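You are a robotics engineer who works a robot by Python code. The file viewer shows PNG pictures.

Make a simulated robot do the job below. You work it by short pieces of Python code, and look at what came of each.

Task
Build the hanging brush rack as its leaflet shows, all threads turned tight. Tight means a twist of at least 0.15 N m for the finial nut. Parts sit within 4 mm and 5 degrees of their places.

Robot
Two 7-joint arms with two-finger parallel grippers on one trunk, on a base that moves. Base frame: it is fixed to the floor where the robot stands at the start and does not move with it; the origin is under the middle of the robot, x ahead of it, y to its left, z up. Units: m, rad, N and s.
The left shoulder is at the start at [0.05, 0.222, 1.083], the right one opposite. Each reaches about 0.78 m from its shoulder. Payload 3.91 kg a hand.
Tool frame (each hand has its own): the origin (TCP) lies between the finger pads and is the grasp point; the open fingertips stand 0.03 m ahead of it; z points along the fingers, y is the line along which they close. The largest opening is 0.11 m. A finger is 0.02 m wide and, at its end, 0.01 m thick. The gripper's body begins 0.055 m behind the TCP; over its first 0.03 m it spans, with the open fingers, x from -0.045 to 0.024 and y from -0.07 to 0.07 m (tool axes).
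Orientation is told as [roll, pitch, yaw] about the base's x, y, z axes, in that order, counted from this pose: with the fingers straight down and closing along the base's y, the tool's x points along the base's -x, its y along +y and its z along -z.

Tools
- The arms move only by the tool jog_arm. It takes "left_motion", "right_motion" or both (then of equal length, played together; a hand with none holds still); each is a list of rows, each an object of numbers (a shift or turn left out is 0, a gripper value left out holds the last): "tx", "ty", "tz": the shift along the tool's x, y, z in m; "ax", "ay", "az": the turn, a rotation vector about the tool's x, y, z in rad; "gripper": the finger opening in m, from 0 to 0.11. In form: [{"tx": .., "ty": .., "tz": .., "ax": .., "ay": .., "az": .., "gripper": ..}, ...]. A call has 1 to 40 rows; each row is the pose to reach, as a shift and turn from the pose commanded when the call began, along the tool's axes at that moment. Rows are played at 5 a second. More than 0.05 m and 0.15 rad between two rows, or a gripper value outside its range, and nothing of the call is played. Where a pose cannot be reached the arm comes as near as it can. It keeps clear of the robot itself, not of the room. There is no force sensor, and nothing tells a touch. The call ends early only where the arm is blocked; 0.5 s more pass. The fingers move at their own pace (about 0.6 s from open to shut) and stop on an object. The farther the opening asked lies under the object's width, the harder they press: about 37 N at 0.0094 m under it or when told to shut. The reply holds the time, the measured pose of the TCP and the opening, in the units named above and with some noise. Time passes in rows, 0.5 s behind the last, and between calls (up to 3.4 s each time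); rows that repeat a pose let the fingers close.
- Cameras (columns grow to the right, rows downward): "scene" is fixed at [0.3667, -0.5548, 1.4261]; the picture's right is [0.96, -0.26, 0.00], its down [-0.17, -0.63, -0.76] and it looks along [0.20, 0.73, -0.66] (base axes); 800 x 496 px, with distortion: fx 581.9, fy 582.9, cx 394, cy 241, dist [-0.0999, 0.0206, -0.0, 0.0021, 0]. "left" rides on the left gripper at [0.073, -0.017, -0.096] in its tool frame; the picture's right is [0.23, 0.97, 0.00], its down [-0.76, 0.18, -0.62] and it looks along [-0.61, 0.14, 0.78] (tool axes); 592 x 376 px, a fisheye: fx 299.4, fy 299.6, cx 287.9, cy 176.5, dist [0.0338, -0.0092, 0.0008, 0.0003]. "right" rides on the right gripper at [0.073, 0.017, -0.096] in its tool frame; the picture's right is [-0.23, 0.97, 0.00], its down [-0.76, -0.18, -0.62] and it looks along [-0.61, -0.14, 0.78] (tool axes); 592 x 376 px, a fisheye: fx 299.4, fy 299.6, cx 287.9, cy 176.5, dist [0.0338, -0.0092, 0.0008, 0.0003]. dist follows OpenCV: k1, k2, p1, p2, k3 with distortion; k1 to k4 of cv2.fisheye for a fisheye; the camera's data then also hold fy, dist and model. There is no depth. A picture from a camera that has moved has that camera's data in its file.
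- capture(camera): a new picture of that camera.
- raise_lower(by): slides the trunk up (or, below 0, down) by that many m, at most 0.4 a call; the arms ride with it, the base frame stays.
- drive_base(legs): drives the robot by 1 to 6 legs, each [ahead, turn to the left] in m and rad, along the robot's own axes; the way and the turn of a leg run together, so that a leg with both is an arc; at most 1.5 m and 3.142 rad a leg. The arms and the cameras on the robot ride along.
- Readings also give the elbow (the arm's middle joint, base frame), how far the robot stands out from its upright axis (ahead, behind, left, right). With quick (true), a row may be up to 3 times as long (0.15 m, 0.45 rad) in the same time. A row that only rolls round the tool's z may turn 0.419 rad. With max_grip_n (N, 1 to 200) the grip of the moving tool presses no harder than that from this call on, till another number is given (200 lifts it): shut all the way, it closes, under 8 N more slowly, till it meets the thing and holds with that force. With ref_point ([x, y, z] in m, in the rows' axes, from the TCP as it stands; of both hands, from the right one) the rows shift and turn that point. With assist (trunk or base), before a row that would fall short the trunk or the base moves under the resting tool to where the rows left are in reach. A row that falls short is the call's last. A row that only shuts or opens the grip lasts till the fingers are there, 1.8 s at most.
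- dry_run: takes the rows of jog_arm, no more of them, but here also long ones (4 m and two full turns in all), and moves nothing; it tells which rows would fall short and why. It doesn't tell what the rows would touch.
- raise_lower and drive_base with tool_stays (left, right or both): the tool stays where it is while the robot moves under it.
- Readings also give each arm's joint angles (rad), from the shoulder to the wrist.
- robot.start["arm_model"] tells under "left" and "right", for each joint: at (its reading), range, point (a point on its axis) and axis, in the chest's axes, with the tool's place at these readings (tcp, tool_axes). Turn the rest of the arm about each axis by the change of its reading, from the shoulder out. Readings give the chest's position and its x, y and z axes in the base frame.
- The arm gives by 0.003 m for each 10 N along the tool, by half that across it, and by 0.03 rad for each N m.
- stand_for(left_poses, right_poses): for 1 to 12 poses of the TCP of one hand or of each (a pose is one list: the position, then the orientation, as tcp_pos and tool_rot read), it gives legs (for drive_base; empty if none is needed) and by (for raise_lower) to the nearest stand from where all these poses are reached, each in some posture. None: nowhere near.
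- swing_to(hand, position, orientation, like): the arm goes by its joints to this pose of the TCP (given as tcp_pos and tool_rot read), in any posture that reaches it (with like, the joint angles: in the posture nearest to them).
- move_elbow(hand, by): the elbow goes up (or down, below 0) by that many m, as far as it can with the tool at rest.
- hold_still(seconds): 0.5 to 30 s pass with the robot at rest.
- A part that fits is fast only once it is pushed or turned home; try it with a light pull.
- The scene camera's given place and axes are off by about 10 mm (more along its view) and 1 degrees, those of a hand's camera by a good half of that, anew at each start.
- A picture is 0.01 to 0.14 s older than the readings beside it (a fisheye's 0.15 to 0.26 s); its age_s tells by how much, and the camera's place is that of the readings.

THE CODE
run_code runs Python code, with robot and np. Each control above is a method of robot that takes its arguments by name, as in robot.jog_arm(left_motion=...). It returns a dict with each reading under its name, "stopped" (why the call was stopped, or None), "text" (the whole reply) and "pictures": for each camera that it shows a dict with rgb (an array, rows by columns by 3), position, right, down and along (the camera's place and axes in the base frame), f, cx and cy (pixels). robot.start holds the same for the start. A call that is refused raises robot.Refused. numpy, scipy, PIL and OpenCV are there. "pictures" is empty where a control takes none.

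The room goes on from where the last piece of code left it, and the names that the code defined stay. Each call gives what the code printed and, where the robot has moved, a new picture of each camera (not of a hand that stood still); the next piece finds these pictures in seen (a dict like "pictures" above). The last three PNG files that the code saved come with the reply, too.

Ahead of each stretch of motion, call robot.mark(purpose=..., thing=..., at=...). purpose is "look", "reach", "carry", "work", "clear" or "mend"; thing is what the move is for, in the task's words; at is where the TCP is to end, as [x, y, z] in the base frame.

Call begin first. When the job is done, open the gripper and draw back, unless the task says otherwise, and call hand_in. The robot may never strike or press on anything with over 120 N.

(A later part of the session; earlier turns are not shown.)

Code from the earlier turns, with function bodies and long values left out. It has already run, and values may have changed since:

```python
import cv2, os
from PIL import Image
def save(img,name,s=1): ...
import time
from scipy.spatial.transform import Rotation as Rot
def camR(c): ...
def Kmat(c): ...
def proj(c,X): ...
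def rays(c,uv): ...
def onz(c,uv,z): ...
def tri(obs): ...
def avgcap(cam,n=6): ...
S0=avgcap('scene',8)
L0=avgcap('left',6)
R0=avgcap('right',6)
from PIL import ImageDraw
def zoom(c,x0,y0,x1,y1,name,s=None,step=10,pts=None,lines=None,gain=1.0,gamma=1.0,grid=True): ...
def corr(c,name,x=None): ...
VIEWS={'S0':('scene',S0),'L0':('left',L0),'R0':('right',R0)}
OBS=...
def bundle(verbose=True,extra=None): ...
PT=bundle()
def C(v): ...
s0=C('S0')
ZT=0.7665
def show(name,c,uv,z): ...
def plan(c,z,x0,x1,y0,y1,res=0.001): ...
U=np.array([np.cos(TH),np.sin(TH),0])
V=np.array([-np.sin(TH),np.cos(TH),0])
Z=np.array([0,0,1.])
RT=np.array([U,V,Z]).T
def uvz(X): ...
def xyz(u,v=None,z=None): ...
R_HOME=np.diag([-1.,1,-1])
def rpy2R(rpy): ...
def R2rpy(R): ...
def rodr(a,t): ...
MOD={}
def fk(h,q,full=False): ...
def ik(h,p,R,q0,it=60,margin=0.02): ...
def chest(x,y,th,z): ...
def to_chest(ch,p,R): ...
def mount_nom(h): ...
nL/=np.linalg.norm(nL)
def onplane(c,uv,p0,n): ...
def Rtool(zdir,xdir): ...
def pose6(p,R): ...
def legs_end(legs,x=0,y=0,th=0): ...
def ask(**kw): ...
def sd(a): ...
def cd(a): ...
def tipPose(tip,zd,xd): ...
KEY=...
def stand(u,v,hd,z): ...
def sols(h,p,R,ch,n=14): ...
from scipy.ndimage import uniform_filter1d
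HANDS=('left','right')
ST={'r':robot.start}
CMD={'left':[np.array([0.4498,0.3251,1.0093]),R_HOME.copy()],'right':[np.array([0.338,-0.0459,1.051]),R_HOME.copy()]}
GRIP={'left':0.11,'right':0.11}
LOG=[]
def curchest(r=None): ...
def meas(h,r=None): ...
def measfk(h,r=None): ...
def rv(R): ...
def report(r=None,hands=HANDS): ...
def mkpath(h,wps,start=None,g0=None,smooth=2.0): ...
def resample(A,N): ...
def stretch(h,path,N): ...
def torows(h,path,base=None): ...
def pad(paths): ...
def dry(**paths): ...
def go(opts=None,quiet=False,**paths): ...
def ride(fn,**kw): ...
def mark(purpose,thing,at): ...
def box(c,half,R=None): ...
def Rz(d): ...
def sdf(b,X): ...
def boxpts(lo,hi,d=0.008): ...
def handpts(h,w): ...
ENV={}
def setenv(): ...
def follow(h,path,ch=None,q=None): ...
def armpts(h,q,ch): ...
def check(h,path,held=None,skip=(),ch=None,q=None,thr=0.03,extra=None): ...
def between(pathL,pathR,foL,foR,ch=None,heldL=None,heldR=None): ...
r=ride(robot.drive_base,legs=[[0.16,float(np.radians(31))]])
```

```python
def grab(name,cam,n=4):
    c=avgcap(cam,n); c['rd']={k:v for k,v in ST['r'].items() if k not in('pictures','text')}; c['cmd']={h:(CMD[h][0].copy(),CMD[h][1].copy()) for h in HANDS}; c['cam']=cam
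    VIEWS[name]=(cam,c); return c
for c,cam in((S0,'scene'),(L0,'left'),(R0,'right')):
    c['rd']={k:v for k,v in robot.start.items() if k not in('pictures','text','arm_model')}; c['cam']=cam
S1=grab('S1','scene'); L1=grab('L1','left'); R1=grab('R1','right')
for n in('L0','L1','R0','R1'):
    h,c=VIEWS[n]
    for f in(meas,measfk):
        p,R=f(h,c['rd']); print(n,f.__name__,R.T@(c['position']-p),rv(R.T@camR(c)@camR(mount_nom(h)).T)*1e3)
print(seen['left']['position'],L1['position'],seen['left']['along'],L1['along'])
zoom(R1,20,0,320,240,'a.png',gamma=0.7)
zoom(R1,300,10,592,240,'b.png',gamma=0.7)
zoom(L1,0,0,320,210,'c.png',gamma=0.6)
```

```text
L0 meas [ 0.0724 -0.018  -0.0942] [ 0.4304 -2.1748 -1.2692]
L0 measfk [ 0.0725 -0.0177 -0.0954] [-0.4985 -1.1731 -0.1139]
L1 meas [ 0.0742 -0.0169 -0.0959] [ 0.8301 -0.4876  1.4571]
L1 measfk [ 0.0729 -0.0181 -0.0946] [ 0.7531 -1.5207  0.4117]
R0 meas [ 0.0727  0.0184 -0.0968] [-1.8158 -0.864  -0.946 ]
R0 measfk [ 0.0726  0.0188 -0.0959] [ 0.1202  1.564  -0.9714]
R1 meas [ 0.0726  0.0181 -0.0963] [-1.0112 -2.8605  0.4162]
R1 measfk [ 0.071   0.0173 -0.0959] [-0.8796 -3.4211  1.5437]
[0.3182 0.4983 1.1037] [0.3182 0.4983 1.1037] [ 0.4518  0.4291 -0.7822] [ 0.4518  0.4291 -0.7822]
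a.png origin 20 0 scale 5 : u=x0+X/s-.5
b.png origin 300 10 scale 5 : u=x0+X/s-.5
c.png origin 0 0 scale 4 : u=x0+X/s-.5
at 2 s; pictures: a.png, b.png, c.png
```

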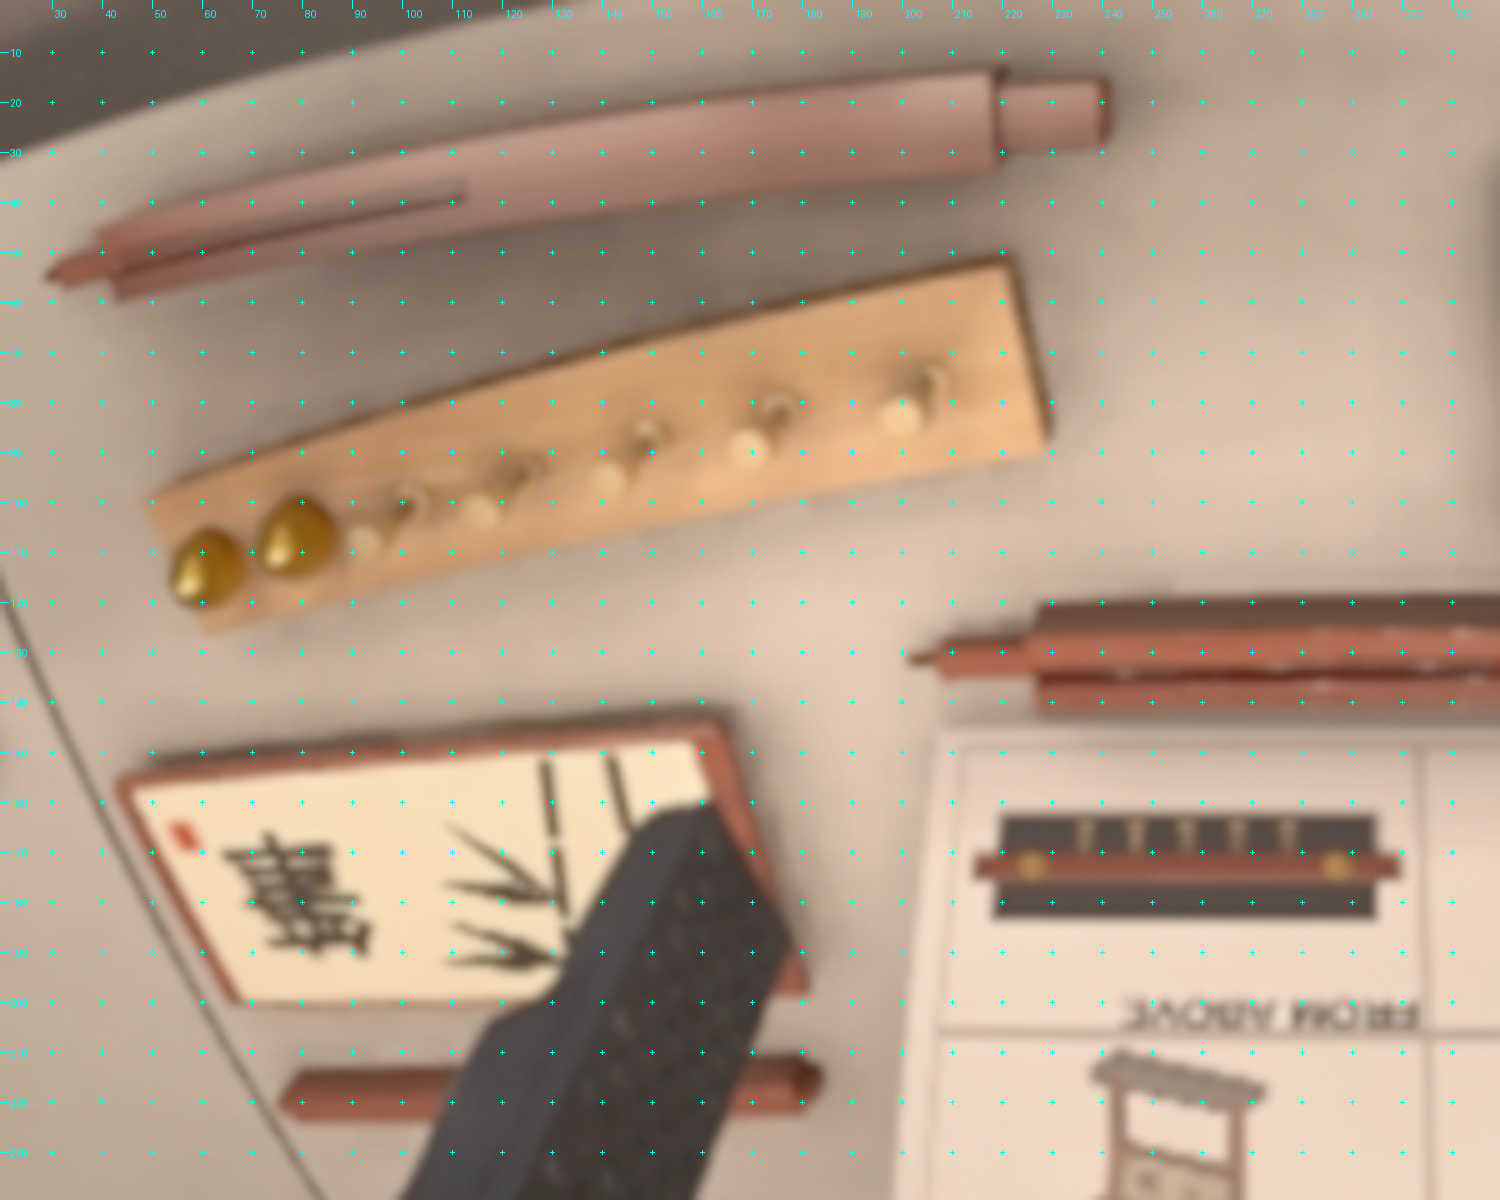

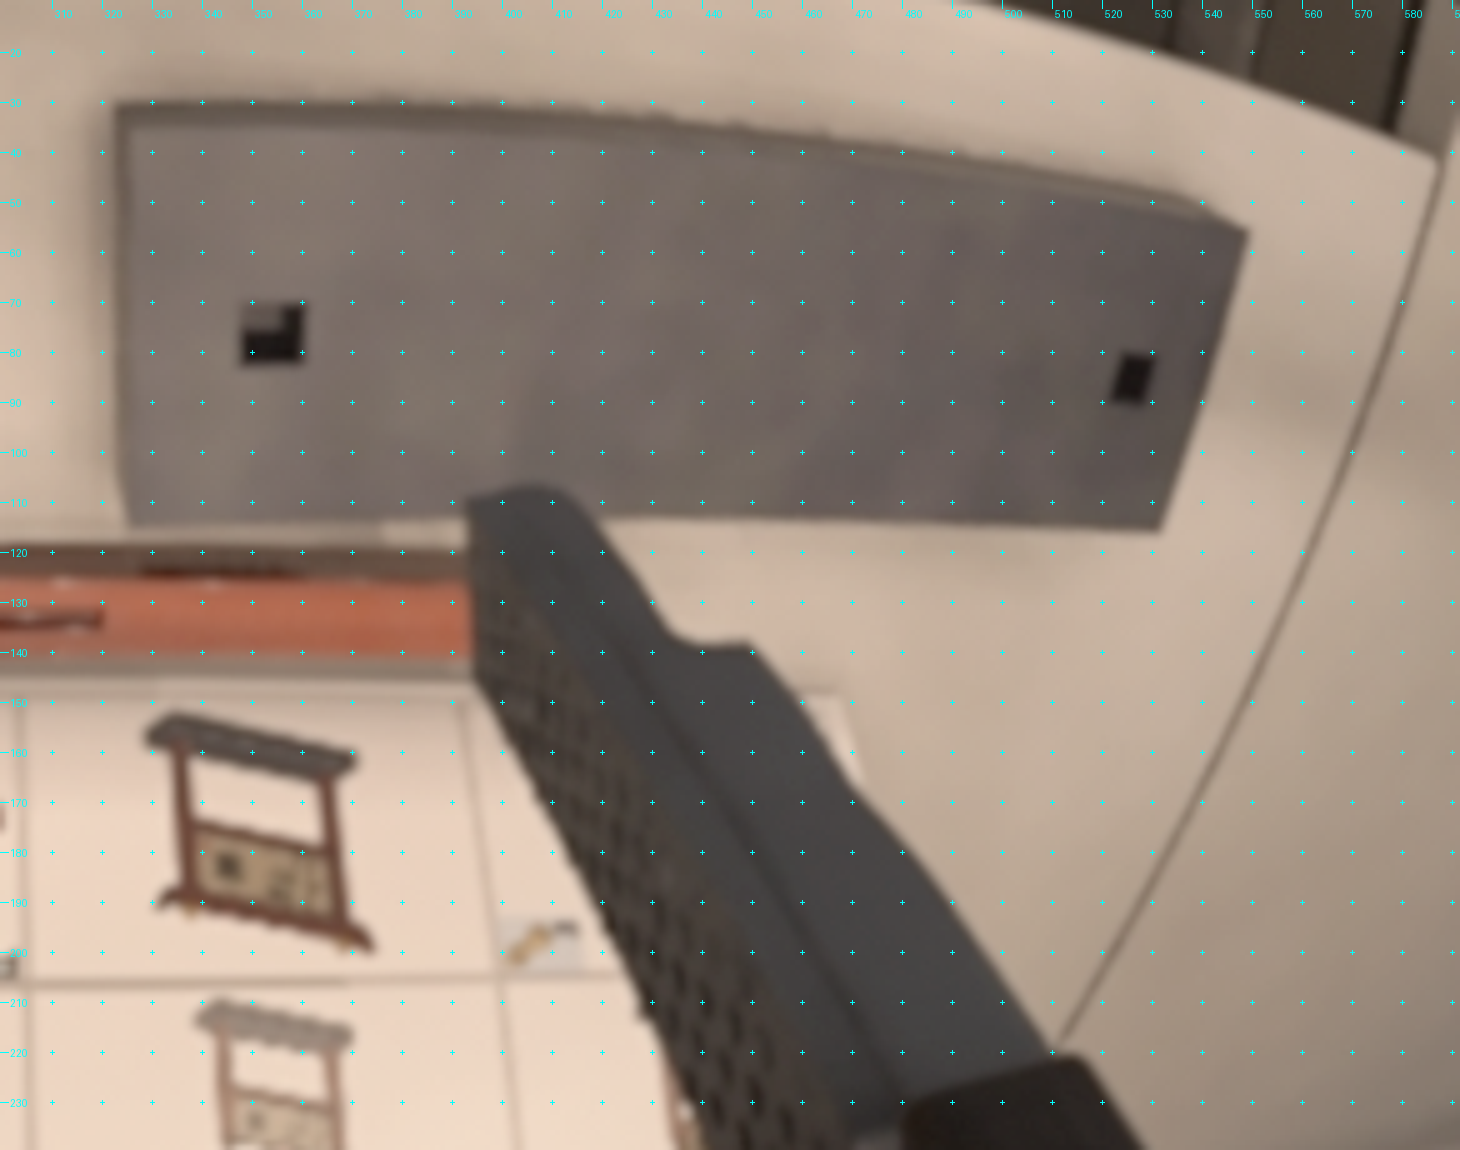

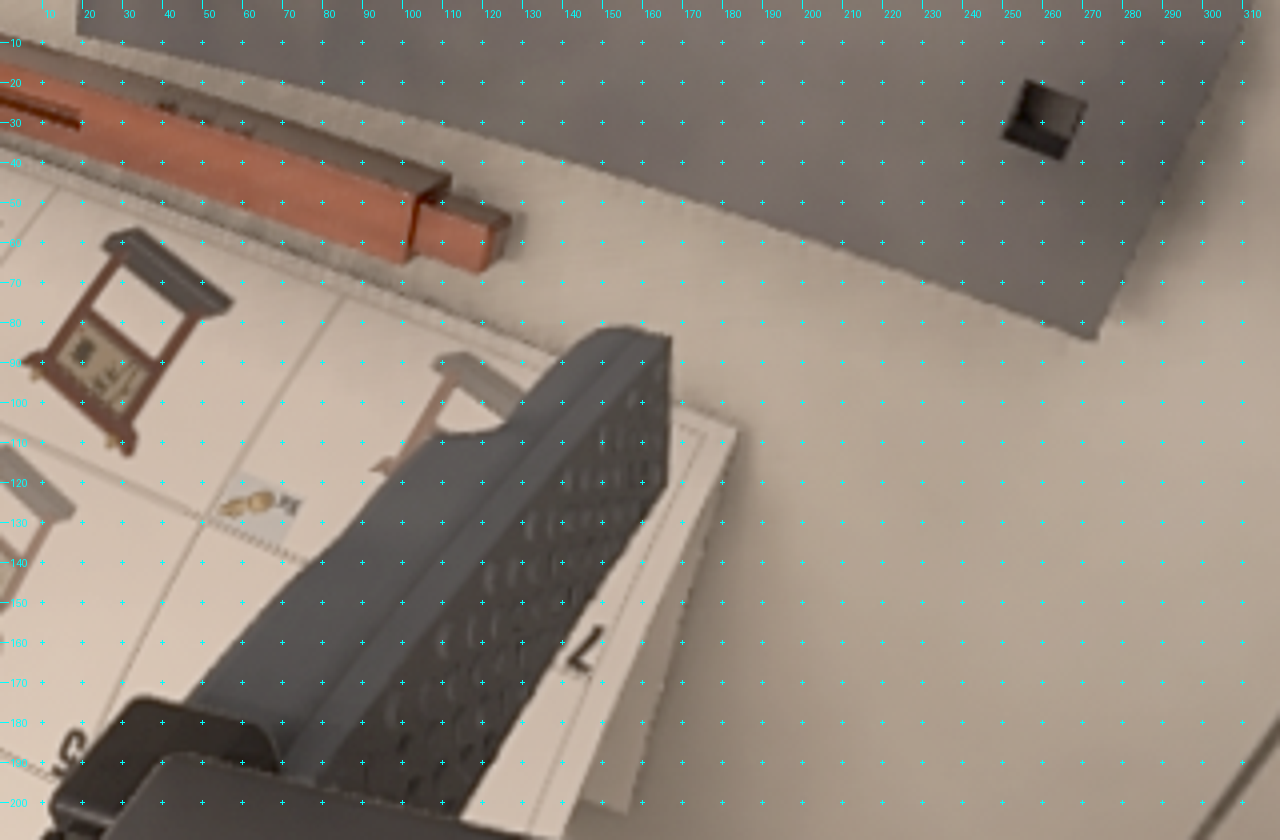

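```python
from scipy.ndimage import map_coordinates, gaussian_filter
def orth(R): u_,_,vt=np.linalg.svd(R); return u_@vt
def expR(v):
    t=np.linalg.norm(v); return np.eye(3) if t<1e-12 else rodr(v/t,t)
def mul(A,B): return (A[0]+A[1]@B[0],A[1]@B[1])
def inv(A): return (-A[1].T@A[0],A[1].T)
VAR={}; PRI={}; FIX=set(); EXTRA={}
def vadd(v,d): return (v[0]+d[:3],expR(d[3:])@v[1]) if isinstance(v,tuple) else v+d
def vdim(v): return 6 if isinstance(v,tuple) else len(v)
def vsub(a,b): return np.r_[a[0]-b[0],rv(a[1]@b[1].T)] if isinstance(a,tuple) else a-b
def setvar(k,v,sd=None):
    VAR[k]=v
    if sd is not None: PRI[k]=(v,np.array(sd,float))
def bedges(lo,hi,skip=''):
    E=[]
    for ax in range(3):
        b,c=[i for i in range(3) if i!=ax]
        for sb in(0,1):
            for sc in(0,1):
                if any(f in skip for f in('-+'[sb]+'xyz'[b],'-+'[sc]+'xyz'[c])): continue
                p=np.zeros(3); p[b]=(lo,hi)[sb][b]; p[c]=(lo,hi)[sc][c]; q=p.copy(); p[ax]=lo[ax]; q[ax]=hi[ax]; E.append((p,q))
    return E
def poly(P,closed=True): P=[np.array(p,float) for p in P]; return [(P[i],P[(i+1)%len(P)]) for i in range(len(P)-(0 if closed else 1))]
SHAPE={}; DN={}
def shape(name,fn,**dims):
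    SHAPE[name]=fn; DN[name]=list(dims); v=np.array([d[0] for d in dims.values()]); setvar('d_'+name,v,[d[1] for d in dims.values()])
def dims(name): return dict(zip(DN[name],VAR['d_'+name]))
def f_slab(W,L,H,s,m):
    B=[((-W/2,-L/2,-H),(W/2,L/2,0))]; E=bedges(*B[0])
    for y in(-s/2,s/2): E+=poly([(-m/2,y-m/2,0),(m/2,y-m/2,0),(m/2,y+m/2,0),(-m/2,y+m/2,0)])
    return B,E
shape('slab',f_slab,W=(.103,.003),L=(.34,.005),H=(.032,.003),s=(.27,.003),m=(.0163,.001))
def f_post(a,L,t,lt,tt,ltt,gw,gl):
    B=[((-a/2,-a/2,0),(a/2,a/2,L)),((-t/2,-t/2,-lt),(t/2,t/2,0)),((-tt/2,-tt/2,L),(tt/2,tt/2,L+ltt))]
    E=bedges(*B[0])+bedges(*B[1],skip='+z')+bedges(*B[2],skip='-z')+poly([(-gw/2,a/2,L),(-gw/2,a/2,L-gl),(gw/2,a/2,L-gl),(gw/2,a/2,L)],False)
    return B,E
shape('post',f_post,a=(.0225,.002),L=(.268,.004),t=(.015,.002),lt=(.025,.003),tt=(.01,.002),ltt=(.0275,.003),gw=(.006,.002),gl=(.128,.004))
def f_box(W,L,H):
    B=[((-W/2,-L/2,-H),(W/2,L/2,0))]; return B,bedges(*B[0])
shape('holder',f_box,W=(.043,.003),L=(.29,.005),H=(.017,.003))
def f_panel(H,L,T,ph,pl):
    B=[((0,-L/2,-H/2),(T,L/2,H/2))]; return B,bedges(*B[0])+poly([(0,-pl/2,-ph/2),(0,pl/2,-ph/2),(0,pl/2,ph/2),(0,-pl/2,ph/2)])
shape('panel',f_panel,H=(.104,.003),L=(.257,.004),T=(.005,.002),ph=(.0997,.003),pl=(.237,.004))
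# states: key -> (shape, parent) ; parent None=world or 'left'/'right'
STATE={}
def state(k,shp,pose,parent=None,sd=(.02,.02,.02,.2,.2,.2)): STATE[k]=(shp,parent); setvar(k,pose,sd)
def flat(k,axis,off):   # lies on the table: object axis is vertical, origin off(dims) above the table
    shp=STATE[k][0]
    EXTRA['flat_'+k]=([k,'d_'+shp,'zt'],lambda P,d,zt:np.r_[(P[0][2]-zt[0]-off(dict(zip(DN[shp],d))))/1e-4,P[1][:2,axis]/4e-4])
setvar('zt',np.array([ZT]),[0.02])
NOM={'left':(np.array([0.0728,-0.0177,-0.0955]),camR(mount_nom('left'))),'right':(np.array([0.0726,0.0179,-0.0958]),camR(mount_nom('right')))}
for h in HANDS:
    c=corr(mount_nom(h),h); VAR['m_'+h]=(c['position'],camR(c)); PRI['m_'+h]=(NOM[h],np.array([.004]*3+[.007]*3))
VAR['m_scene']=(s0['position'],camR(s0)); PRI['m_scene']=((np.array(S0['position']),orth(camR(S0))),np.array([.009]*3+[.012]*3))
def fused(h,rd,c=None):
    Ps=[meas(h,rd),measfk(h,rd)]; w=[1,1.]
    if c is not None: Ps.append(mul((np.array(c['position']),orth(camR(c))),inv(NOM[h]))); w.append(1.)
    w=np.array(w)/sum(w); return (sum(a*P[0] for a,P in zip(w,Ps)),orth(sum(a*P[1] for a,P in zip(w,Ps))))
VW={}
def addstep(step,states,**cams):
    rd=next(iter(cams.values()))['rd']
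    for h in HANDS: setvar(f't_{h}_{step}',fused(h,rd,cams.get(h)),[.0005]*3+[.0009]*3)
    for cam,c in cams.items():
        img=c['rgb'].astype(np.float32); VW[f'{cam}{step}']=dict(cam=cam,step=step,c=c,states=list(states),img=gaussian_filter(img,(.6,.6,0)),masks=[],meas={},only=None,pts={})
def campose(v,V=VAR): return V['m_scene'] if v['cam']=='scene' else mul(V[f"t_{v['cam']}_{v['step']}"],V['m_'+v['cam']])
def camd(v,P=None):
    v=VW[v] if isinstance(v,str) else v
    P=P or campose(v); d=dict(v['c']); d['position']=P[0]; d['right'],d['down'],d['along']=P[1].T; return d
def objpose(k,step,V=VAR): par=STATE[k][1]; return V[k] if par is None else mul(V[f't_{par}_{step}'],V[k])
def rayhit(o,X,P,lo,hi,eps=0.0004):
    o_=(o-P[0])@P[1]; D=(X-P[0])@P[1]-o_; D=np.where(np.abs(D)<1e-12,1e-12,D)
    t1=(np.array(lo)+eps-o_)/D; t2=(np.array(hi)-eps-o_)/D; tn=np.minimum(t1,t2).max(1); tf=np.maximum(t1,t2).min(1)
    return (tn<tf)&(tn<1)&(tf>0)
BODYMASK={'left':[(-5,175),(38,168),(68,180),(120,200),(200,217),(300,233),(400,246),(505,250),(545,320),(600,300),(600,380),(-5,380)],
          'right':[(-5,300),(55,276),(140,291),(260,284),(350,270),(440,253),(478,224),(517,215),(540,245),(545,320),(600,330),(600,380),(-5,380)]}
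def occluders(v):
    O=[]
    for k in v['states']:
        P=objpose(k,v['step']); O+=[(P,lo,hi) for lo,hi in SHAPE[STATE[k][0]](*VAR['d_'+STATE[k][0]])[0]]
    b=ENV['leaflet']; O.append(((b['c'],b['R']),-b['h']-.001,b['h']+.001))
    rd=v['c']['rd']; ch=curchest(rd)
    for h in HANDS:
        P=VAR[f"t_{h}_{v['step']}"]; w=rd[h+'_width']/2+0.001
        for sg in(1,-1):
            for (y0,y1,z0,z1) in((w,w+.016,-.06,.032),(w,w+.024,-.06,.006)): O.append((P,(-.0125,min(sg*y0,sg*y1),z0),(.0125,max(sg*y0,sg*y1),z1)))
        if v['cam']!=h:
            O+=[(P,(-.048,-.073,-.088),(.028,.073,-.052)),(P,(-.058,-.06,-.14),(.035,.06,-.085)),(P,(-.05,-.05,-.24),(.05,.05,-.135)),(P,(.03,-.04,-.15),(.115,.04,-.09))]
            _,_,pts,_=fk(h,rd[h+'_joint angles'],True); pts=ch[0]+pts@ch[1].T
            for a,b_,rad in((pts[1],pts[3],.062),(pts[3],pts[5],.052)):
                z=b_-a; L=np.linalg.norm(z); z/=L; x=np.cross(z,[.1,.2,1]); x/=np.linalg.norm(x)
                for ang in(0,np.pi/4): O.append(((a,np.array([x,np.cross(z,x),z]).T@expR(np.array([0,0,ang]))),(-rad*.8,-rad*.8,-rad),(rad*.8,rad*.8,L+rad)))
    return O
def visible(v,X,cd_,O):
    uv=proj(cd_,X); H,W=v['img'].shape[:2]; ok=(uv[:,0]>4)&(uv[:,0]<W-5)&(uv[:,1]>4)&(uv[:,1]<H-5)&((X-cd_['position'])@cd_['along']>0.01)
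    for P,lo,hi in O:
        if ok.any(): ok&=~rayhit(cd_['position'],X,P,lo,hi)
    for m in v['masks']+([BODYMASK[v['cam']]] if v['cam'] in BODYMASK else []):
        M=np.zeros((H,W),np.uint8); cv2.fillPoly(M,[np.array(m,np.int32)],1); ok&=M[np.clip(uv[:,1].round().astype(int),0,H-1),np.clip(uv[:,0].round().astype(int),0,W-1)]==0
    return ok,uv
def samples(vn):
    v=VW[vn]; c=camd(v); O=occluders(v); out={}
    for k in v['states']:
        P=objpose(k,v['step']); E=np.array(SHAPE[STATE[k][0]](*VAR['d_'+STATE[k][0]])[1]); Ew=P[0]+E@P[1].T; ei=[];ts=[]
        mid=proj(c,Ew.mean(1)); Lp=np.linalg.norm(proj(c,Ew[:,0])-mid,axis=1)+np.linalg.norm(proj(c,Ew[:,1])-mid,axis=1)
        for i,L in enumerate(Lp):
            if L<3: continue
            L=min(L,900); m=min(.4,(2.2 if v['cam']=='right' else 1.6)/L); n=max(2,int(L*(1-2*m)/1.5)); ts+=list(np.linspace(m,1-m,n)); ei+=[i]*n
        if not ei: continue
        ei=np.array(ei); ts=np.array(ts); X=Ew[ei,0]+(Ew[ei,1]-Ew[ei,0])*ts[:,None]; ok,uv=visible(v,X,c,O)
        d=Ew[ei,1]-Ew[ei,0]; T=proj(c,X+d/np.linalg.norm(d,axis=1)[:,None]*1e-4)-uv; T/=np.linalg.norm(T,axis=1)[:,None]+1e-12
        out[k]=(ei[ok],ts[ok],uv[ok],T[ok])
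    return out
def measure(vn,R=2.5,thr=4):
    from scipy.spatial import cKDTree
    v=VW[vn]; S=samples(vn); v['meas']={}
    if not S: return
    allu=np.vstack([s[2] for s in S.values()]); allT=np.vstack([s[3] for s in S.values()]); allid=np.concatenate([s[0]+1000*j for j,s in enumerate(S.values())])
    if not len(allu): return
    tree=cKDTree(allu); sep=3.2 if v['cam']=='right' else 2.0
    for j,(k,(ei,ts,uv,T)) in enumerate(S.items()):
        if not len(ei) or (v['only'] and k not in v['only']): continue
        N=np.c_[-T[:,1],T[:,0]]; off=np.arange(-R-.75,R+.76,.25); gap=np.full((len(ei),2),99.)
        for i,nb in enumerate(tree.query_ball_point(uv,2*R+3)):
            nb=np.array(nb); d=allu[nb]-uv[i]; m=(allid[nb]!=ei[i]+1000*j)&(np.abs(d@T[i])<1.2)&(np.abs(allT[nb]@T[i])>.8); dn=d[m]@N[i]
            if (dn<0).any(): gap[i,0]=-dn[dn<0].max()
            if (dn>=0).any(): gap[i,1]=dn[dn>=0].min()
        prof=0
        for dt in(-.7,0,.7):
            Q=uv[:,None]+N[:,None]*off[None,:,None]+dt*T[:,None]
            prof=prof+np.stack([map_coordinates(v['img'][...,ch],[Q[...,1],Q[...,0]],order=3 if dt==0 else 1,mode='nearest') for ch in range(3)],-1)*(.5 if dt==0 else .25)
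        g=np.linalg.norm(prof[:,4:]-prof[:,:-4],axis=2); o=off[2:-2]
        pk=np.zeros_like(g,bool); pk[:,1:-1]=(g[:,1:-1]>=g[:,:-2])&(g[:,1:-1]>g[:,2:])
        pk&=(o[None]>-gap[:,:1]/2)&(o[None]<gap[:,1:]/2)
        sc=np.where(pk,g*np.exp(-.5*(o/(R*.8))**2),0); b=sc.argmax(1); ii=np.arange(len(b)); b=np.clip(b,1,len(o)-2)
        den=g[ii,b-1]-2*g[ii,b]+g[ii,b+1]; do=o[b]+.25*.5*(g[ii,b-1]-g[ii,b+1])/np.where(np.abs(den)<1e-9,-1,den)
        ok=(sc.max(1)>0)&(g[ii,b]>thr)&(gap.min(1)>sep)
        if ok.sum()<2: continue
        cnt=np.bincount(ei[ok],minlength=ei.max()+1)[ei[ok]]
        sig=np.hypot(.2 if v['cam']!='right' else .25,3/g[ii,b][ok])*np.sqrt(np.maximum(cnt/np.clip(cnt/12,1.5,4),1.5))
        v['meas'][k]=(ei[ok],ts[ok],(uv+N*do[:,None])[ok],N[ok],sig)
def factors(views):
    F=[]
    for vn in views:
        v=VW[vn]; ck=['m_scene'] if v['cam']=='scene' else[f"t_{v['cam']}_{v['step']}",'m_'+v['cam']]
        for k,(ei,ts,uv,N,sig) in v['meas'].items():
            shp,par=STATE[k]; keys=list(dict.fromkeys(ck+[k,'d_'+shp]+([f"t_{par}_{v['step']}"] if par else [])))
            def f(*a,keys=keys,v=v,k=k,shp=shp,ei=ei,ts=ts,uv=uv,N=N,cache={}):
                V=dict(zip(keys,a)); d=V['d_'+shp]; t=d.tobytes()
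                if t not in cache: E=np.array(SHAPE[shp](*d)[1]); cache[t]=E[ei,0]+(E[ei,1]-E[ei,0])*ts[:,None]
                P=objpose(k,v['step'],V); return ((proj(camd(v,campose(v,V)),P[0]+cache[t]@P[1].T)-uv)*N).sum(1)
            F.append((keys,f,sig,.45,(vn,k)))
        for k,uv in v['pts'].items():
            keys=ck+[k]
            def f(*a,keys=keys,v=v,k=k,uv=uv):
                V=dict(zip(keys,a)); return proj(camd(v,campose(v,V)),V[k])[0]-uv
            F.append((keys,f,np.full(2,.4),1.,(vn,k)))
    return F
COV={}
def solve(views,free=None,it=3):
    F=factors(views); used=set(k for f in F for k in f[0])
    for n,(keys,f) in EXTRA.items():
        if any(k in used for k in keys if not k.startswith('d_')): F.append((keys,f,None,None,n))
    used=set(k for f in F for k in f[0])
    keys=[k for k in VAR if k in used and k not in FIX and(free is None or free(k))]; ix={}; n=0
    for k in keys: ix[k]=slice(n,n+vdim(VAR[k])); n+=vdim(VAR[k])
    for k in keys:
        if k in PRI: F.append(([k],lambda a,k=k:vsub(a,PRI[k][0])/PRI[k][1],None,None,'prior'))
    for _ in range(it):
        Hs=np.eye(n)*1e-3; g=np.zeros(n)
        for ks,f,sig,c,_n in F:
            fk_=[k for k in ks if k in ix]
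            if not fk_: continue
            a=[VAR[k] for k in ks]; r=f(*a); w=np.ones(len(r)) if sig is None else 1/sig/np.sqrt(1+(r/c)**2); J=[]; cols=[]
            for k in fk_:
                i=ks.index(k); D=vdim(a[i])
                for e in np.eye(D)*1e-5: J.append((f(*(a[:i]+[vadd(a[i],e)]+a[i+1:]))-r)/1e-5)
                cols+=list(range(ix[k].start,ix[k].stop))
            J=np.array(J).T*w[:,None]; Hs[np.ix_(cols,cols)]+=J.T@J; g[cols]+=J.T@(r*w)
        dx=-np.linalg.solve(Hs,g)
        for k in keys: VAR[k]=vadd(VAR[k],dx[ix[k]])
    COV['C']=np.linalg.inv(Hs); COV['ix']=ix
def sdv(k): s=COV['ix'].get(k); return None if s is None else (np.sqrt(np.diag(COV['C'])[s])*1e3).round(2)
def fit(views,Rs=(3,2,1.5),free=None):
    for R in Rs:
        for vn in views: measure(vn,R)
        solve(views,free)
def resid(views):
    for ks,f,sig,c,n in factors(views):
        r=f(*[VAR[k] for k in ks])
        if len(r)>2: print(n,len(r),'med %.2f'%np.median(np.abs(r)),end='; ')
        elif np.abs(r).max()>1: print(n,r.round(1),end='; ')
    print()
def overlay(vn,name,box_=None,s=None,gamma=.7,dots=False):
    v=VW[vn]; H,W=v['img'].shape[:2]; x0,y0,x1,y1=[int(a) for a in(box_ or(0,0,W,H))]; x0=max(x0,0); y0=max(y0,0); x1=min(x1,W); y1=min(y1,H)
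    s=s or int(max(1,min(1400/(x1-x0),1000/(y1-y0))))
    a=(np.clip(v['c']['rgb'][y0:y1,x0:x1]/255.,0,1)**gamma*255).astype(np.uint8); im=Image.fromarray(a).resize(((x1-x0)*s,(y1-y0)*s),Image.BICUBIC); d=ImageDraw.Draw(im)
    for k,(ei,ts,uv,T) in samples(vn).items():
        for p in (uv-[x0,y0]+.5)*s: d.rectangle([p[0]-.5,p[1]-.5,p[0]+.4,p[1]+.4] if s>3 else [p[0],p[1],p[0],p[1]],fill=(0,255,0))
    if dots:
        for k,m in v['meas'].items():
            for p in (m[2]-[x0,y0]+.5)*s: d.point([p[0],p[1]],fill=(0,128,255))
    d.text((2,2),f'{vn} origin {x0},{y0} x{s}',fill=(255,255,0))
    if name: im.save(name)
    return im
R_LIE_POST=np.array([U,Z,-V]).T; R_LIE=np.array([-Z,V,U]).T
state('slab','slab',(xyz(0.5394,0.2208,0.799),RT.copy())); flat('slab',2,lambda d:d['H'])
state('A0','post',(xyz(0.4686,-0.0714,0.7775),Rz(-3.4)@R_LIE_POST)); flat('A0',1,lambda d:d['a']/2)
state('B0','post',(xyz(0.6305,0.1845,0.7775),Rz(-2.7)@R_LIE_POST)); flat('B0',1,lambda d:d['a']/2)
hd=PT['h_nl']-PT['h_nr']; ang=np.degrees(np.arctan2(-hd[0],hd[1]))
state('holder','holder',((PT['h_nl']+PT['h_nr'])/2+Rz(ang)@np.array([.0215,0,0]),Rz(ang))); flat('holder',2,lambda d:d['H'])
state('P0','panel',(xyz(0.681,-0.3115,0.7853),Rz(-1.1)@R_LIE))
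st0=['slab','A0','B0','holder','P0']
addstep(0,st0,scene=S0,left=L0,right=R0); addstep(1,st0,scene=S1,left=L1,right=R1)
for n in('x1','x2','p1','p2','p3','p4','p5','seal'):
    setvar(n,PT[n].copy(),[.05]*3)
    for v,uv in OBS[n].items(): VW[{'S0':'scene0','L0':'left0','R0':'right0'}[v]]['pts'][n]=np.array(uv)
VW['right1']['pts'].update({k:np.array(v) for k,v in dict(x1=(399.3,204.8),x2=(304.5,206.3),p1=(199.7,83.1),p2=(169.3,89.5),p3=(140.9,95.5),p4=(115.3,102.1),p5=(92.7,108.3),seal=(56.3,166.8)).items()})
VW['left1']['pts']['x1']=np.array((50.4,129.8))
views=['scene0','left0','right0','scene1','left1','right1']
t=time.time(); fit(views,(4,3,2,1.5)); print(time.time()-t); resid(views)
def status(keys=()):
    for h in HANDS: print(h,'mount',(vsub(VAR['m_'+h],NOM[h])*1e3).round(1),sdv('m_'+h))
    print('scene',(vsub(VAR['m_scene'],PRI['m_scene'][0])*1e3).round(1),sdv('m_scene'),'zt',VAR['zt'],sdv('zt'))
    for n in DN: print(n,{k:round(float(v)*1e3,2) for k,v in dims(n).items()},sdv('d_'+n))
    for k in keys: print(k,uvz(VAR[k][0]),'yaw %.2f'%np.degrees(np.arctan2(-uvz(VAR[k][1][:,1])[0],uvz(VAR[k][1][:,1])[1])) if STATE[k][0]!='post' else uvz(VAR[k][1][:,2]),sdv(k))
status(st0)
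for k in VAR:
    if k.startswith('t_'): print(k,(vsub(VAR[k],PRI[k][0])*1e3).round(1))
overlay('scene0','a.png',(270,110,700,440)); overlay('right1','b.png',(0,0,592,240),s=3); overlay('left0','c.png',(0,0,520,180),s=3)
```

```text
7.727826833724976
('scene0', 'slab') 127 med 0.11; ('scene0', 'A0') 450 med 0.10; ('scene0', 'B0') 312 med 0.14; ('scene0', 'holder') 352 med 0.06; ('scene0', 'P0') 228 med 0.08; ('left0', 'slab') 383 med 0.15; ('left0', 'A0') 116 med 0.19; ('left0', 'B0') 409 med 0.17; ('left0', 'holder') 72 med 0.13; ('right0', 'slab') 280 med 0.20; ('right0', 'A0') 446 med 0.22; ('right0', 'B0') 124 med 0.22; ('right0', 'holder') 272 med 0.24; ('right0', 'P0') 45 med 0.36; ('scene1', 'slab') 49 med 0.15; ('scene1', 'A0') 498 med 0.08; ('scene1', 'B0') 96 med 0.18; ('scene1', 'holder') 339 med 0.08; ('scene1', 'P0') 228 med 0.08; ('left1', 'slab') 267 med 0.12; ('left1', 'B0') 269 med 0.09; ('right1', 'slab') 460 med 0.16; ('right1', 'A0') 245 med 0.42; ('right1', 'B0') 446 med 0.24; ('right1', 'holder') 86 med 0.20; ('right1', 'P0') 45 med 0.33; 
left mount [-6.9  2.1 -1.5  1.7 -0.6  1.4] [1.71 1.58 2.56 1.13 1.97 3.58]
right mount [  2.3   3.3   2.3 -12.7   1.5   3.7] [1.71 1.69 2.56 0.99 1.68 3.56]
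scene [-7.7  0.6  2.4  4.1  4.  16. ] [3.37 3.52 3.1  1.1  1.44 3.55] zt [0.7671] [2.87]
slab {'W': 103.21, 'L': 338.82, 'H': 33.22, 's': 269.28, 'm': 16.43} [0.42 1.32 0.24 1.05 0.12]
post {'a': 23.37, 'L': 269.05, 't': 15.68, 'lt': 24.78, 'tt': 9.68, 'ltt': 27.89, 'gw': 6.98, 'gl': 129.45} [0.11 1.04 0.13 0.17 0.13 0.18 0.12 0.53]
holder {'W': 40.85, 'L': 289.06, 'H': 18.9} [0.27 1.13 0.2 ]
panel {'H': 105.36, 'L': 255.95, 'T': 5.85, 'ph': 101.79, 'pl': 234.13} [0.75 1.05 0.41 2.67 0.96]
slab [0.5419 0.2212 0.8004] yaw -0.22 [1.8  1.72 2.81 0.38 0.39 3.56]
A0 [ 0.4697 -0.0698  0.7788] [-0.0616 -0.9981  0.0001] [1.96 1.88 2.84 0.38 0.4  3.56]
B0 [0.6322 0.1855 0.7788] [-0.0501 -0.9987  0.    ] [2.12 2.   2.85 0.37 0.4  3.59]
holder [ 0.5369 -0.2161  0.786 ] yaw 4.14 [2.47 2.38 2.84 0.39 0.4  3.64]
P0 [ 0.6846 -0.3096  0.7836] yaw -0.19 [3.09 2.94 2.86 2.05 5.77 4.05]
t_left_0 [ 0.3 -0.1  0.1  0.1 -0.2 -0.4]
t_right_0 [-0.1  0.1  0.1  0.  -0.2  0.4]
t_left_1 [-0.2  0.  -0.1 -0.3  0.1  0.4]
t_right_1 [ 0.   0.  -0.1  0.   0.3 -0.5]
at 2 s; pictures: a.png, b.png, c.png
```

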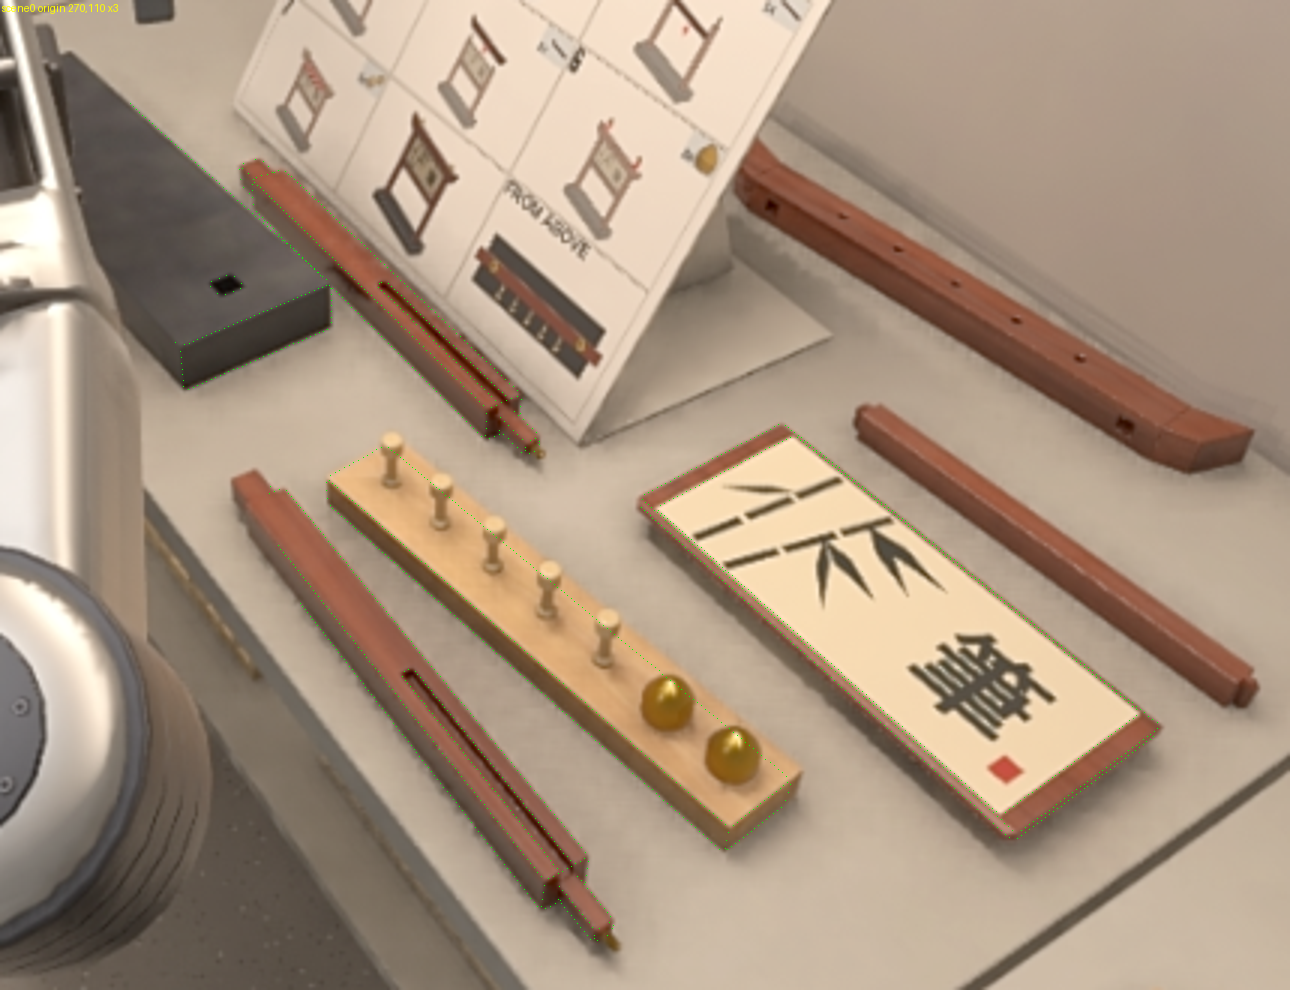

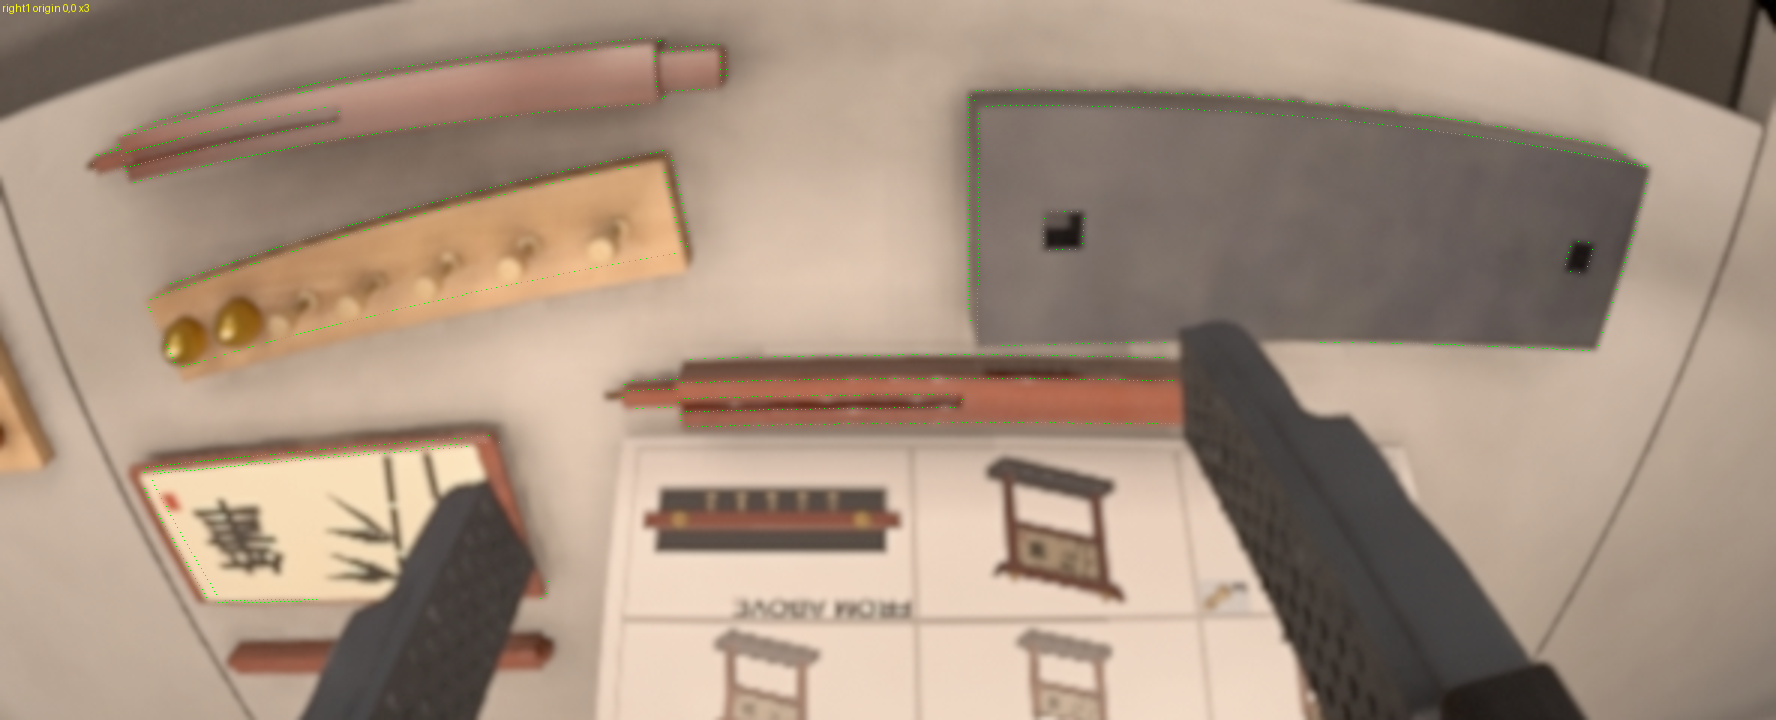

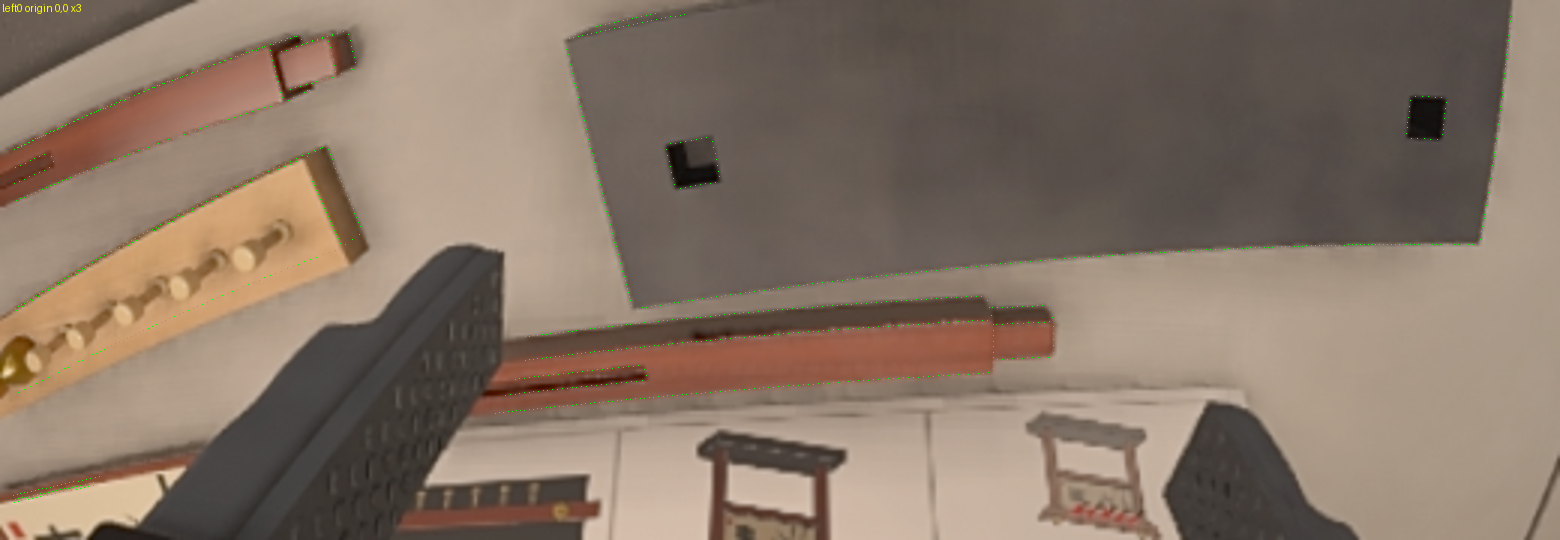

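```python
VAR['d_holder'][0]=0.05; PRI['d_holder']=(VAR['d_holder'].copy(),PRI['d_holder'][1]); P_=VAR['holder']; setvar('holder',(P_[0]+P_[1][:,0]*0.0046,P_[1]),(.02,.02,.02,.2,.2,.2))
setvar('d_panel',np.array([.104,.257,.005,.1,.237]),[.003,.004,.002,.003,.004]); setvar('P0',(xyz(0.6835,-0.311,0.786),Rz(-1.2)@R_LIE),(.02,.02,.02,.03,.03,.03))
fit(views,(4,3,2,1.5)); status(st0)
def postGrasp(P,zp,al,beta=0,tipdepth=0.005):
    # grasp of a lying post: tip centre lies tipdepth beyond the post's axis
    R=P[1]@np.array([np.cross(np.cross([0,-cd(al),-sd(al)],[0,-sd(al),cd(al)]),[0,-cd(al),-sd(al)]),np.cross([0,-cd(al),-sd(al)],[0,-sd(al),cd(al)]),[0,-cd(al),-sd(al)]]).T
    R=expR(P[1][:,2]*np.radians(beta))@R
    tip=P[0]+P[1]@np.array([0,0,zp])+expR(P[1][:,2]*np.radians(beta))@P[1]@np.array([0,-tipdepth,0])
    return tip-0.03*R[:,2],R
def Rpost(side): return VAR['slab'][1]@(np.eye(3) if side=='R' else Rz(180))
def seat(side): S_=VAR['slab']; return (S_[0]+S_[1]@np.array([0,(-1 if side=='R' else 1)*dims('slab')['s']/2,0]),Rpost(side))
GB=postGrasp(VAR['B0'],0.148,28,5,0.003); print(uvz(GB[0]),uvz(GB[1].T))
def postboxes(P): return box(P[0]+P[1]@np.array([0,0,.1345]),(.012,.012,.1345),P[1]),box(P[0]+P[1]@np.array([0,0,.288]),(.005,.005,.019),P[1])
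ex=dict(zip(('postR','postRtop'),postboxes(seat('R'))))
for zp,al in((.20,40),(.22,40),(.235,40),(.235,35),(.245,40)):
    GA=postGrasp(VAR['A0'],zp,al,0,0.002); T=mul(seat('L'),mul(inv(VAR['A0']),GA))
    for dz in(0,0.1):
        ch=curchest(); ch=(ch[0]+[0,0,dz],ch[1]); res=[]
        for q3 in(-1.2,-1.6,-2.0,-2.3):
            q,e=ik('right',*to_chest(ch,*T),[1.4+(-q3-1.5),-.1,q3,1.2,-1.5,.6,0]); X,rad=armpts('right',q,ch)
            res.append((round(float(q[2]),2),round(float(q[1]),2),round(float(min((sdf(b,X)-rad).min() for b in ex.values())),3),round(float(e),3)))
        print(zp,al,dz,res)
```

```text
left mount [-6.6  2.2 -1.3  1.6 -1.   1.2] [1.7  1.58 2.56 1.13 1.96 3.56]
right mount [  2.    3.4   2.4 -13.1   2.3   3.5] [1.71 1.68 2.56 0.98 1.64 3.53]
scene [-8.3  1.6  4.3  2.2  4.3 15.3] [3.35 3.5  3.09 1.08 1.41 3.52] zt [0.7671] [2.86]
slab {'W': 103.13, 'L': 338.6, 'H': 33.21, 's': 269.12, 'm': 16.42} [0.42 1.31 0.24 1.04 0.12]
post {'a': 23.38, 'L': 268.96, 't': 15.67, 'lt': 24.76, 'tt': 9.7, 'ltt': 27.91, 'gw': 6.98, 'gl': 129.45} [0.11 1.03 0.13 0.17 0.13 0.18 0.12 0.52]
holder {'W': 49.62, 'L': 289.04, 'H': 18.99} [0.24 1.12 0.19]
panel {'H': 103.49, 'L': 258.22, 'T': 5.99, 'ph': 98.97, 'pl': 236.16} [0.66 1.04 0.41 1.65 0.95]
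slab [0.5418 0.2213 0.8004] yaw -0.21 [1.79 1.72 2.81 0.38 0.39 3.54]
A0 [ 0.4696 -0.0695  0.7788] [-0.0616 -0.9981  0.    ] [1.96 1.88 2.84 0.38 0.4  3.54]
B0 [0.632  0.1856 0.7788] [-0.05   -0.9987  0.    ] [2.11 1.99 2.84 0.37 0.4  3.56]
holder [ 0.5412 -0.2154  0.7861] yaw 4.18 [2.47 2.37 2.83 0.39 0.4  3.6 ]
P0 [ 0.6819 -0.3106  0.7869] yaw -1.15 [3.07 2.91 2.85 1.91 4.76 3.84]
[0.6219 0.0239 0.8022] [[-0.0033 -0.8839 -0.4677]
 [-0.9949  0.0498 -0.0872]
 [ 0.1004  0.465  -0.8796]]
0.2 40 0 [(-1.35, -0.21, -0.035, 0.0), (-1.52, -0.19, -0.024, 0.0), (-1.71, -0.2, -0.01, 0.0), (-1.82, -0.22, -0.002, 0.0)]
0.2 40 0.1 [(-1.45, -0.2, -0.021, 0.0), (-1.65, -0.19, -0.007, 0.0), (-1.83, -0.21, 0.006, 0.0), (-1.93, -0.24, 0.011, 0.0)]
0.22 40 0 [(-1.33, -0.22, -0.018, 0.0), (-1.49, -0.2, -0.008, 0.0), (-1.69, -0.2, 0.006, 0.0), (-1.8, -0.22, 0.014, 0.0)]
0.22 40 0.1 [(-1.43, -0.19, -0.004, 0.0), (-1.63, -0.19, 0.01, 0.0), (-1.81, -0.21, 0.022, 0.0), (-1.91, -0.23, 0.028, 0.0)]
0.235 40 0 [(-1.31, -0.22, -0.009, 0.0), (-1.47, -0.2, 0.004, 0.0), (-1.67, -0.2, 0.018, 0.0), (-1.78, -0.22, 0.025, 0.0)]
0.235 40 0.1 [(-1.42, -0.2, 0.009, 0.0), (-1.61, -0.19, 0.022, 0.0), (-1.79, -0.21, 0.035, 0.0), (-1.9, -0.23, 0.041, 0.0)]
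0.235 35 0 [(-1.32, -0.17, -0.02, 0.0), (-1.48, -0.15, -0.008, 0.0), (-1.68, -0.16, 0.006, 0.0), (-1.79, -0.17, 0.013, 0.0)]
0.235 35 0.1 [(-1.41, -0.15, -0.005, 0.0), (-1.62, -0.14, 0.009, 0.0), (-1.8, -0.16, 0.02, 0.0), (-1.89, -0.18, 0.025, 0.0)]
0.245 40 0 [(-1.3, -0.23, -0.001, 0.0), (-1.45, -0.21, 0.011, 0.0), (-1.66, -0.21, 0.026, 0.0), (-1.77, -0.22, 0.033, 0.0)]
0.245 40 0.1 [(-1.41, -0.2, 0.017, 0.0), (-1.59, -0.19, 0.031, 0.0), (-1.78, -0.2, 0.044, 0.0), (-1.89, -0.22, 0.049, 0.0)]
at 2 s; pictures: none, as the robot has not moved
```

```python
def syncenv():
    z=VAR['zt'][0]; S_=VAR['slab']; d=dims('slab')
    ENV['table']['c'][2]=z-.02; ENV['slab']=box(S_[0]-[0,0,d['H']/2],(d['W']/2,d['L']/2,d['H']/2),S_[1])
    for n,k in(('postA','A0'),('postB','B0')):
        if n in ENV: P=VAR[k]; ENV[n]=box(P[0]+P[1]@np.array([0,0,.141]),(.012,.012,.166),P[1])
    c=(VAR['x1']+VAR['x2'])/2; b=ENV['leaflet']; b['c']=b['c']+nL*((c-b['c'])@nL+0.002)
syncenv()
GA=postGrasp(VAR['A0'],0.245,42,0,0.001); print(uvz(GA[0]))
preA=(GA[0]-0.06*GA[1][:,2]+[0,0,0.01],GA[1]); preB=(GB[0]-0.06*GB[1][:,2]+xyz(-0.006,0,0),GB[1])
p0,R0_=CMD['right']; tilt=rv(Rot.align_vectors([GA[1][:,2]],[-Z])[0].as_matrix()); Rflat=expR(-tilt)@GA[1]; yaw=rv(Rflat@R0_.T)[2]-2*np.pi; print(np.degrees(yaw))
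wp=[]
for s in np.linspace(0,1,13)[1:]:
    e=1-(1-s)**2; p=p0+(preA[0]-p0)*e; p[2]=p0[2]+(preA[0][2]-p0[2])*s
    wp.append(dict(p=p,R=expR(tilt*s)@expR(Z*yaw*s)@R0_,g=0.11+(0.05-0.11)*s,w=0.143))
wp[-1]['R']=preA[1]
pr=mkpath('right',wp)
pl=mkpath('left',[dict(p=preB[0]+xyz(-0.04,0.05,0.07),R=expR(0.85*rv(preB[1]@CMD['left'][1].T))@CMD['left'][1],g=0.05,n=len(pr)-12),dict(p=preB[0],R=preB[1],g=0.042,n=8)])
fr=check('right',pr); fl=check('left',pl); between(pl,pr,fl,fr)
dry(left=pl,right=pr)
```

```text
[ 0.4532 -0.334   0.8001]
-283.6540709180741
right 38 rows; near: {}
   ik err max 0.0000 q end [ 1.22  2.04 -1.68  1.99 -0.78  1.12  1.38] elbow [ 0.183 -0.512  1.121]
left 36 rows; near: {}
   ik err max 0.0000 q end [ 1.65 -0.33 -1.92  1.04  1.54 -1.69  2.71] elbow [0.457 0.152 1.097]
between arms min 0.219 at row 29
dry 38 rows: right hand would fall short: row 24, 25, 26, 27, 28, 29, 30, 31, 32, 33, 34, 35, 36, 37, 38 (row 24: joint 4, 7 at its end (1 is at the shoulder); short by 0.004 m and 2.618 rad; another posture of the arm reaches the last pose; with assist the robot looks for a place from which the rows are in reach)
at 2 s; pictures: scene
```

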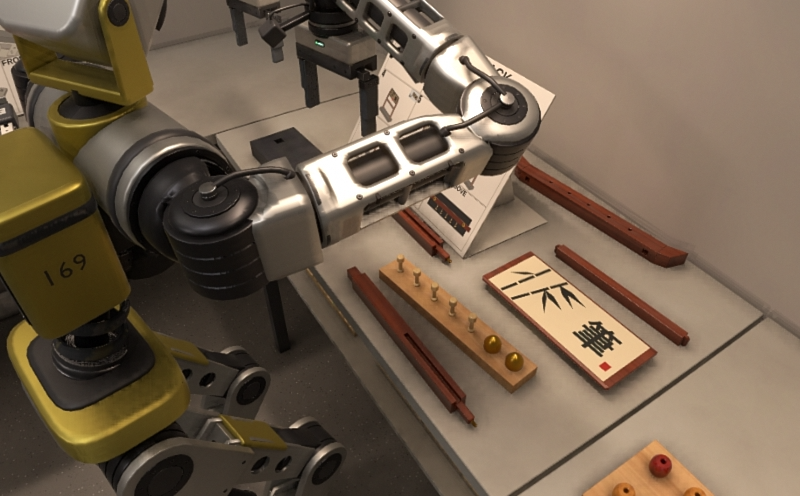

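```python
def torows(h,path,base=None):
    p0,R0=base or CMD[h]; out=[]; gl=GRIP[h]; al=np.zeros(3)
    for p,R,g in path:
        t=R0.T@(p-p0); a=rv(R0.T@R); n=np.linalg.norm(a)
        if n>1e-6:
            b=a*(1-2*np.pi/n)
            if np.linalg.norm(b-al)<np.linalg.norm(a-al): a=b
        al=a; row=dict(zip(('tx','ty','tz','ax','ay','az'),[round(float(x),6) for x in np.r_[t,a]]))
        if abs(g-gl)>1e-6: row['gripper']=round(g,5); gl=g
        out.append(row)
    return out
rows=torows('right',pr); A_=np.array([[r[k] for k in('ax','ay','az')] for r in rows]); print(np.linalg.norm(np.diff(A_,axis=0),axis=1).round(3))
dry(left=pl,right=pr)
```

```text
[0.102 0.139 0.139 0.139 0.139 0.139 0.139 0.139 0.139 0.139 0.139 0.139 0.139 0.14  0.14  0.14  0.14  0.141 0.141 0.142 0.143 0.144 0.146 0.147 0.15  0.154
 0.157 0.163 0.17  0.178 0.19  0.203 0.22  0.244 0.271 0.218 0.08 ]
dry 38 rows: every row is in reach
at 2 s; pictures: scene
```

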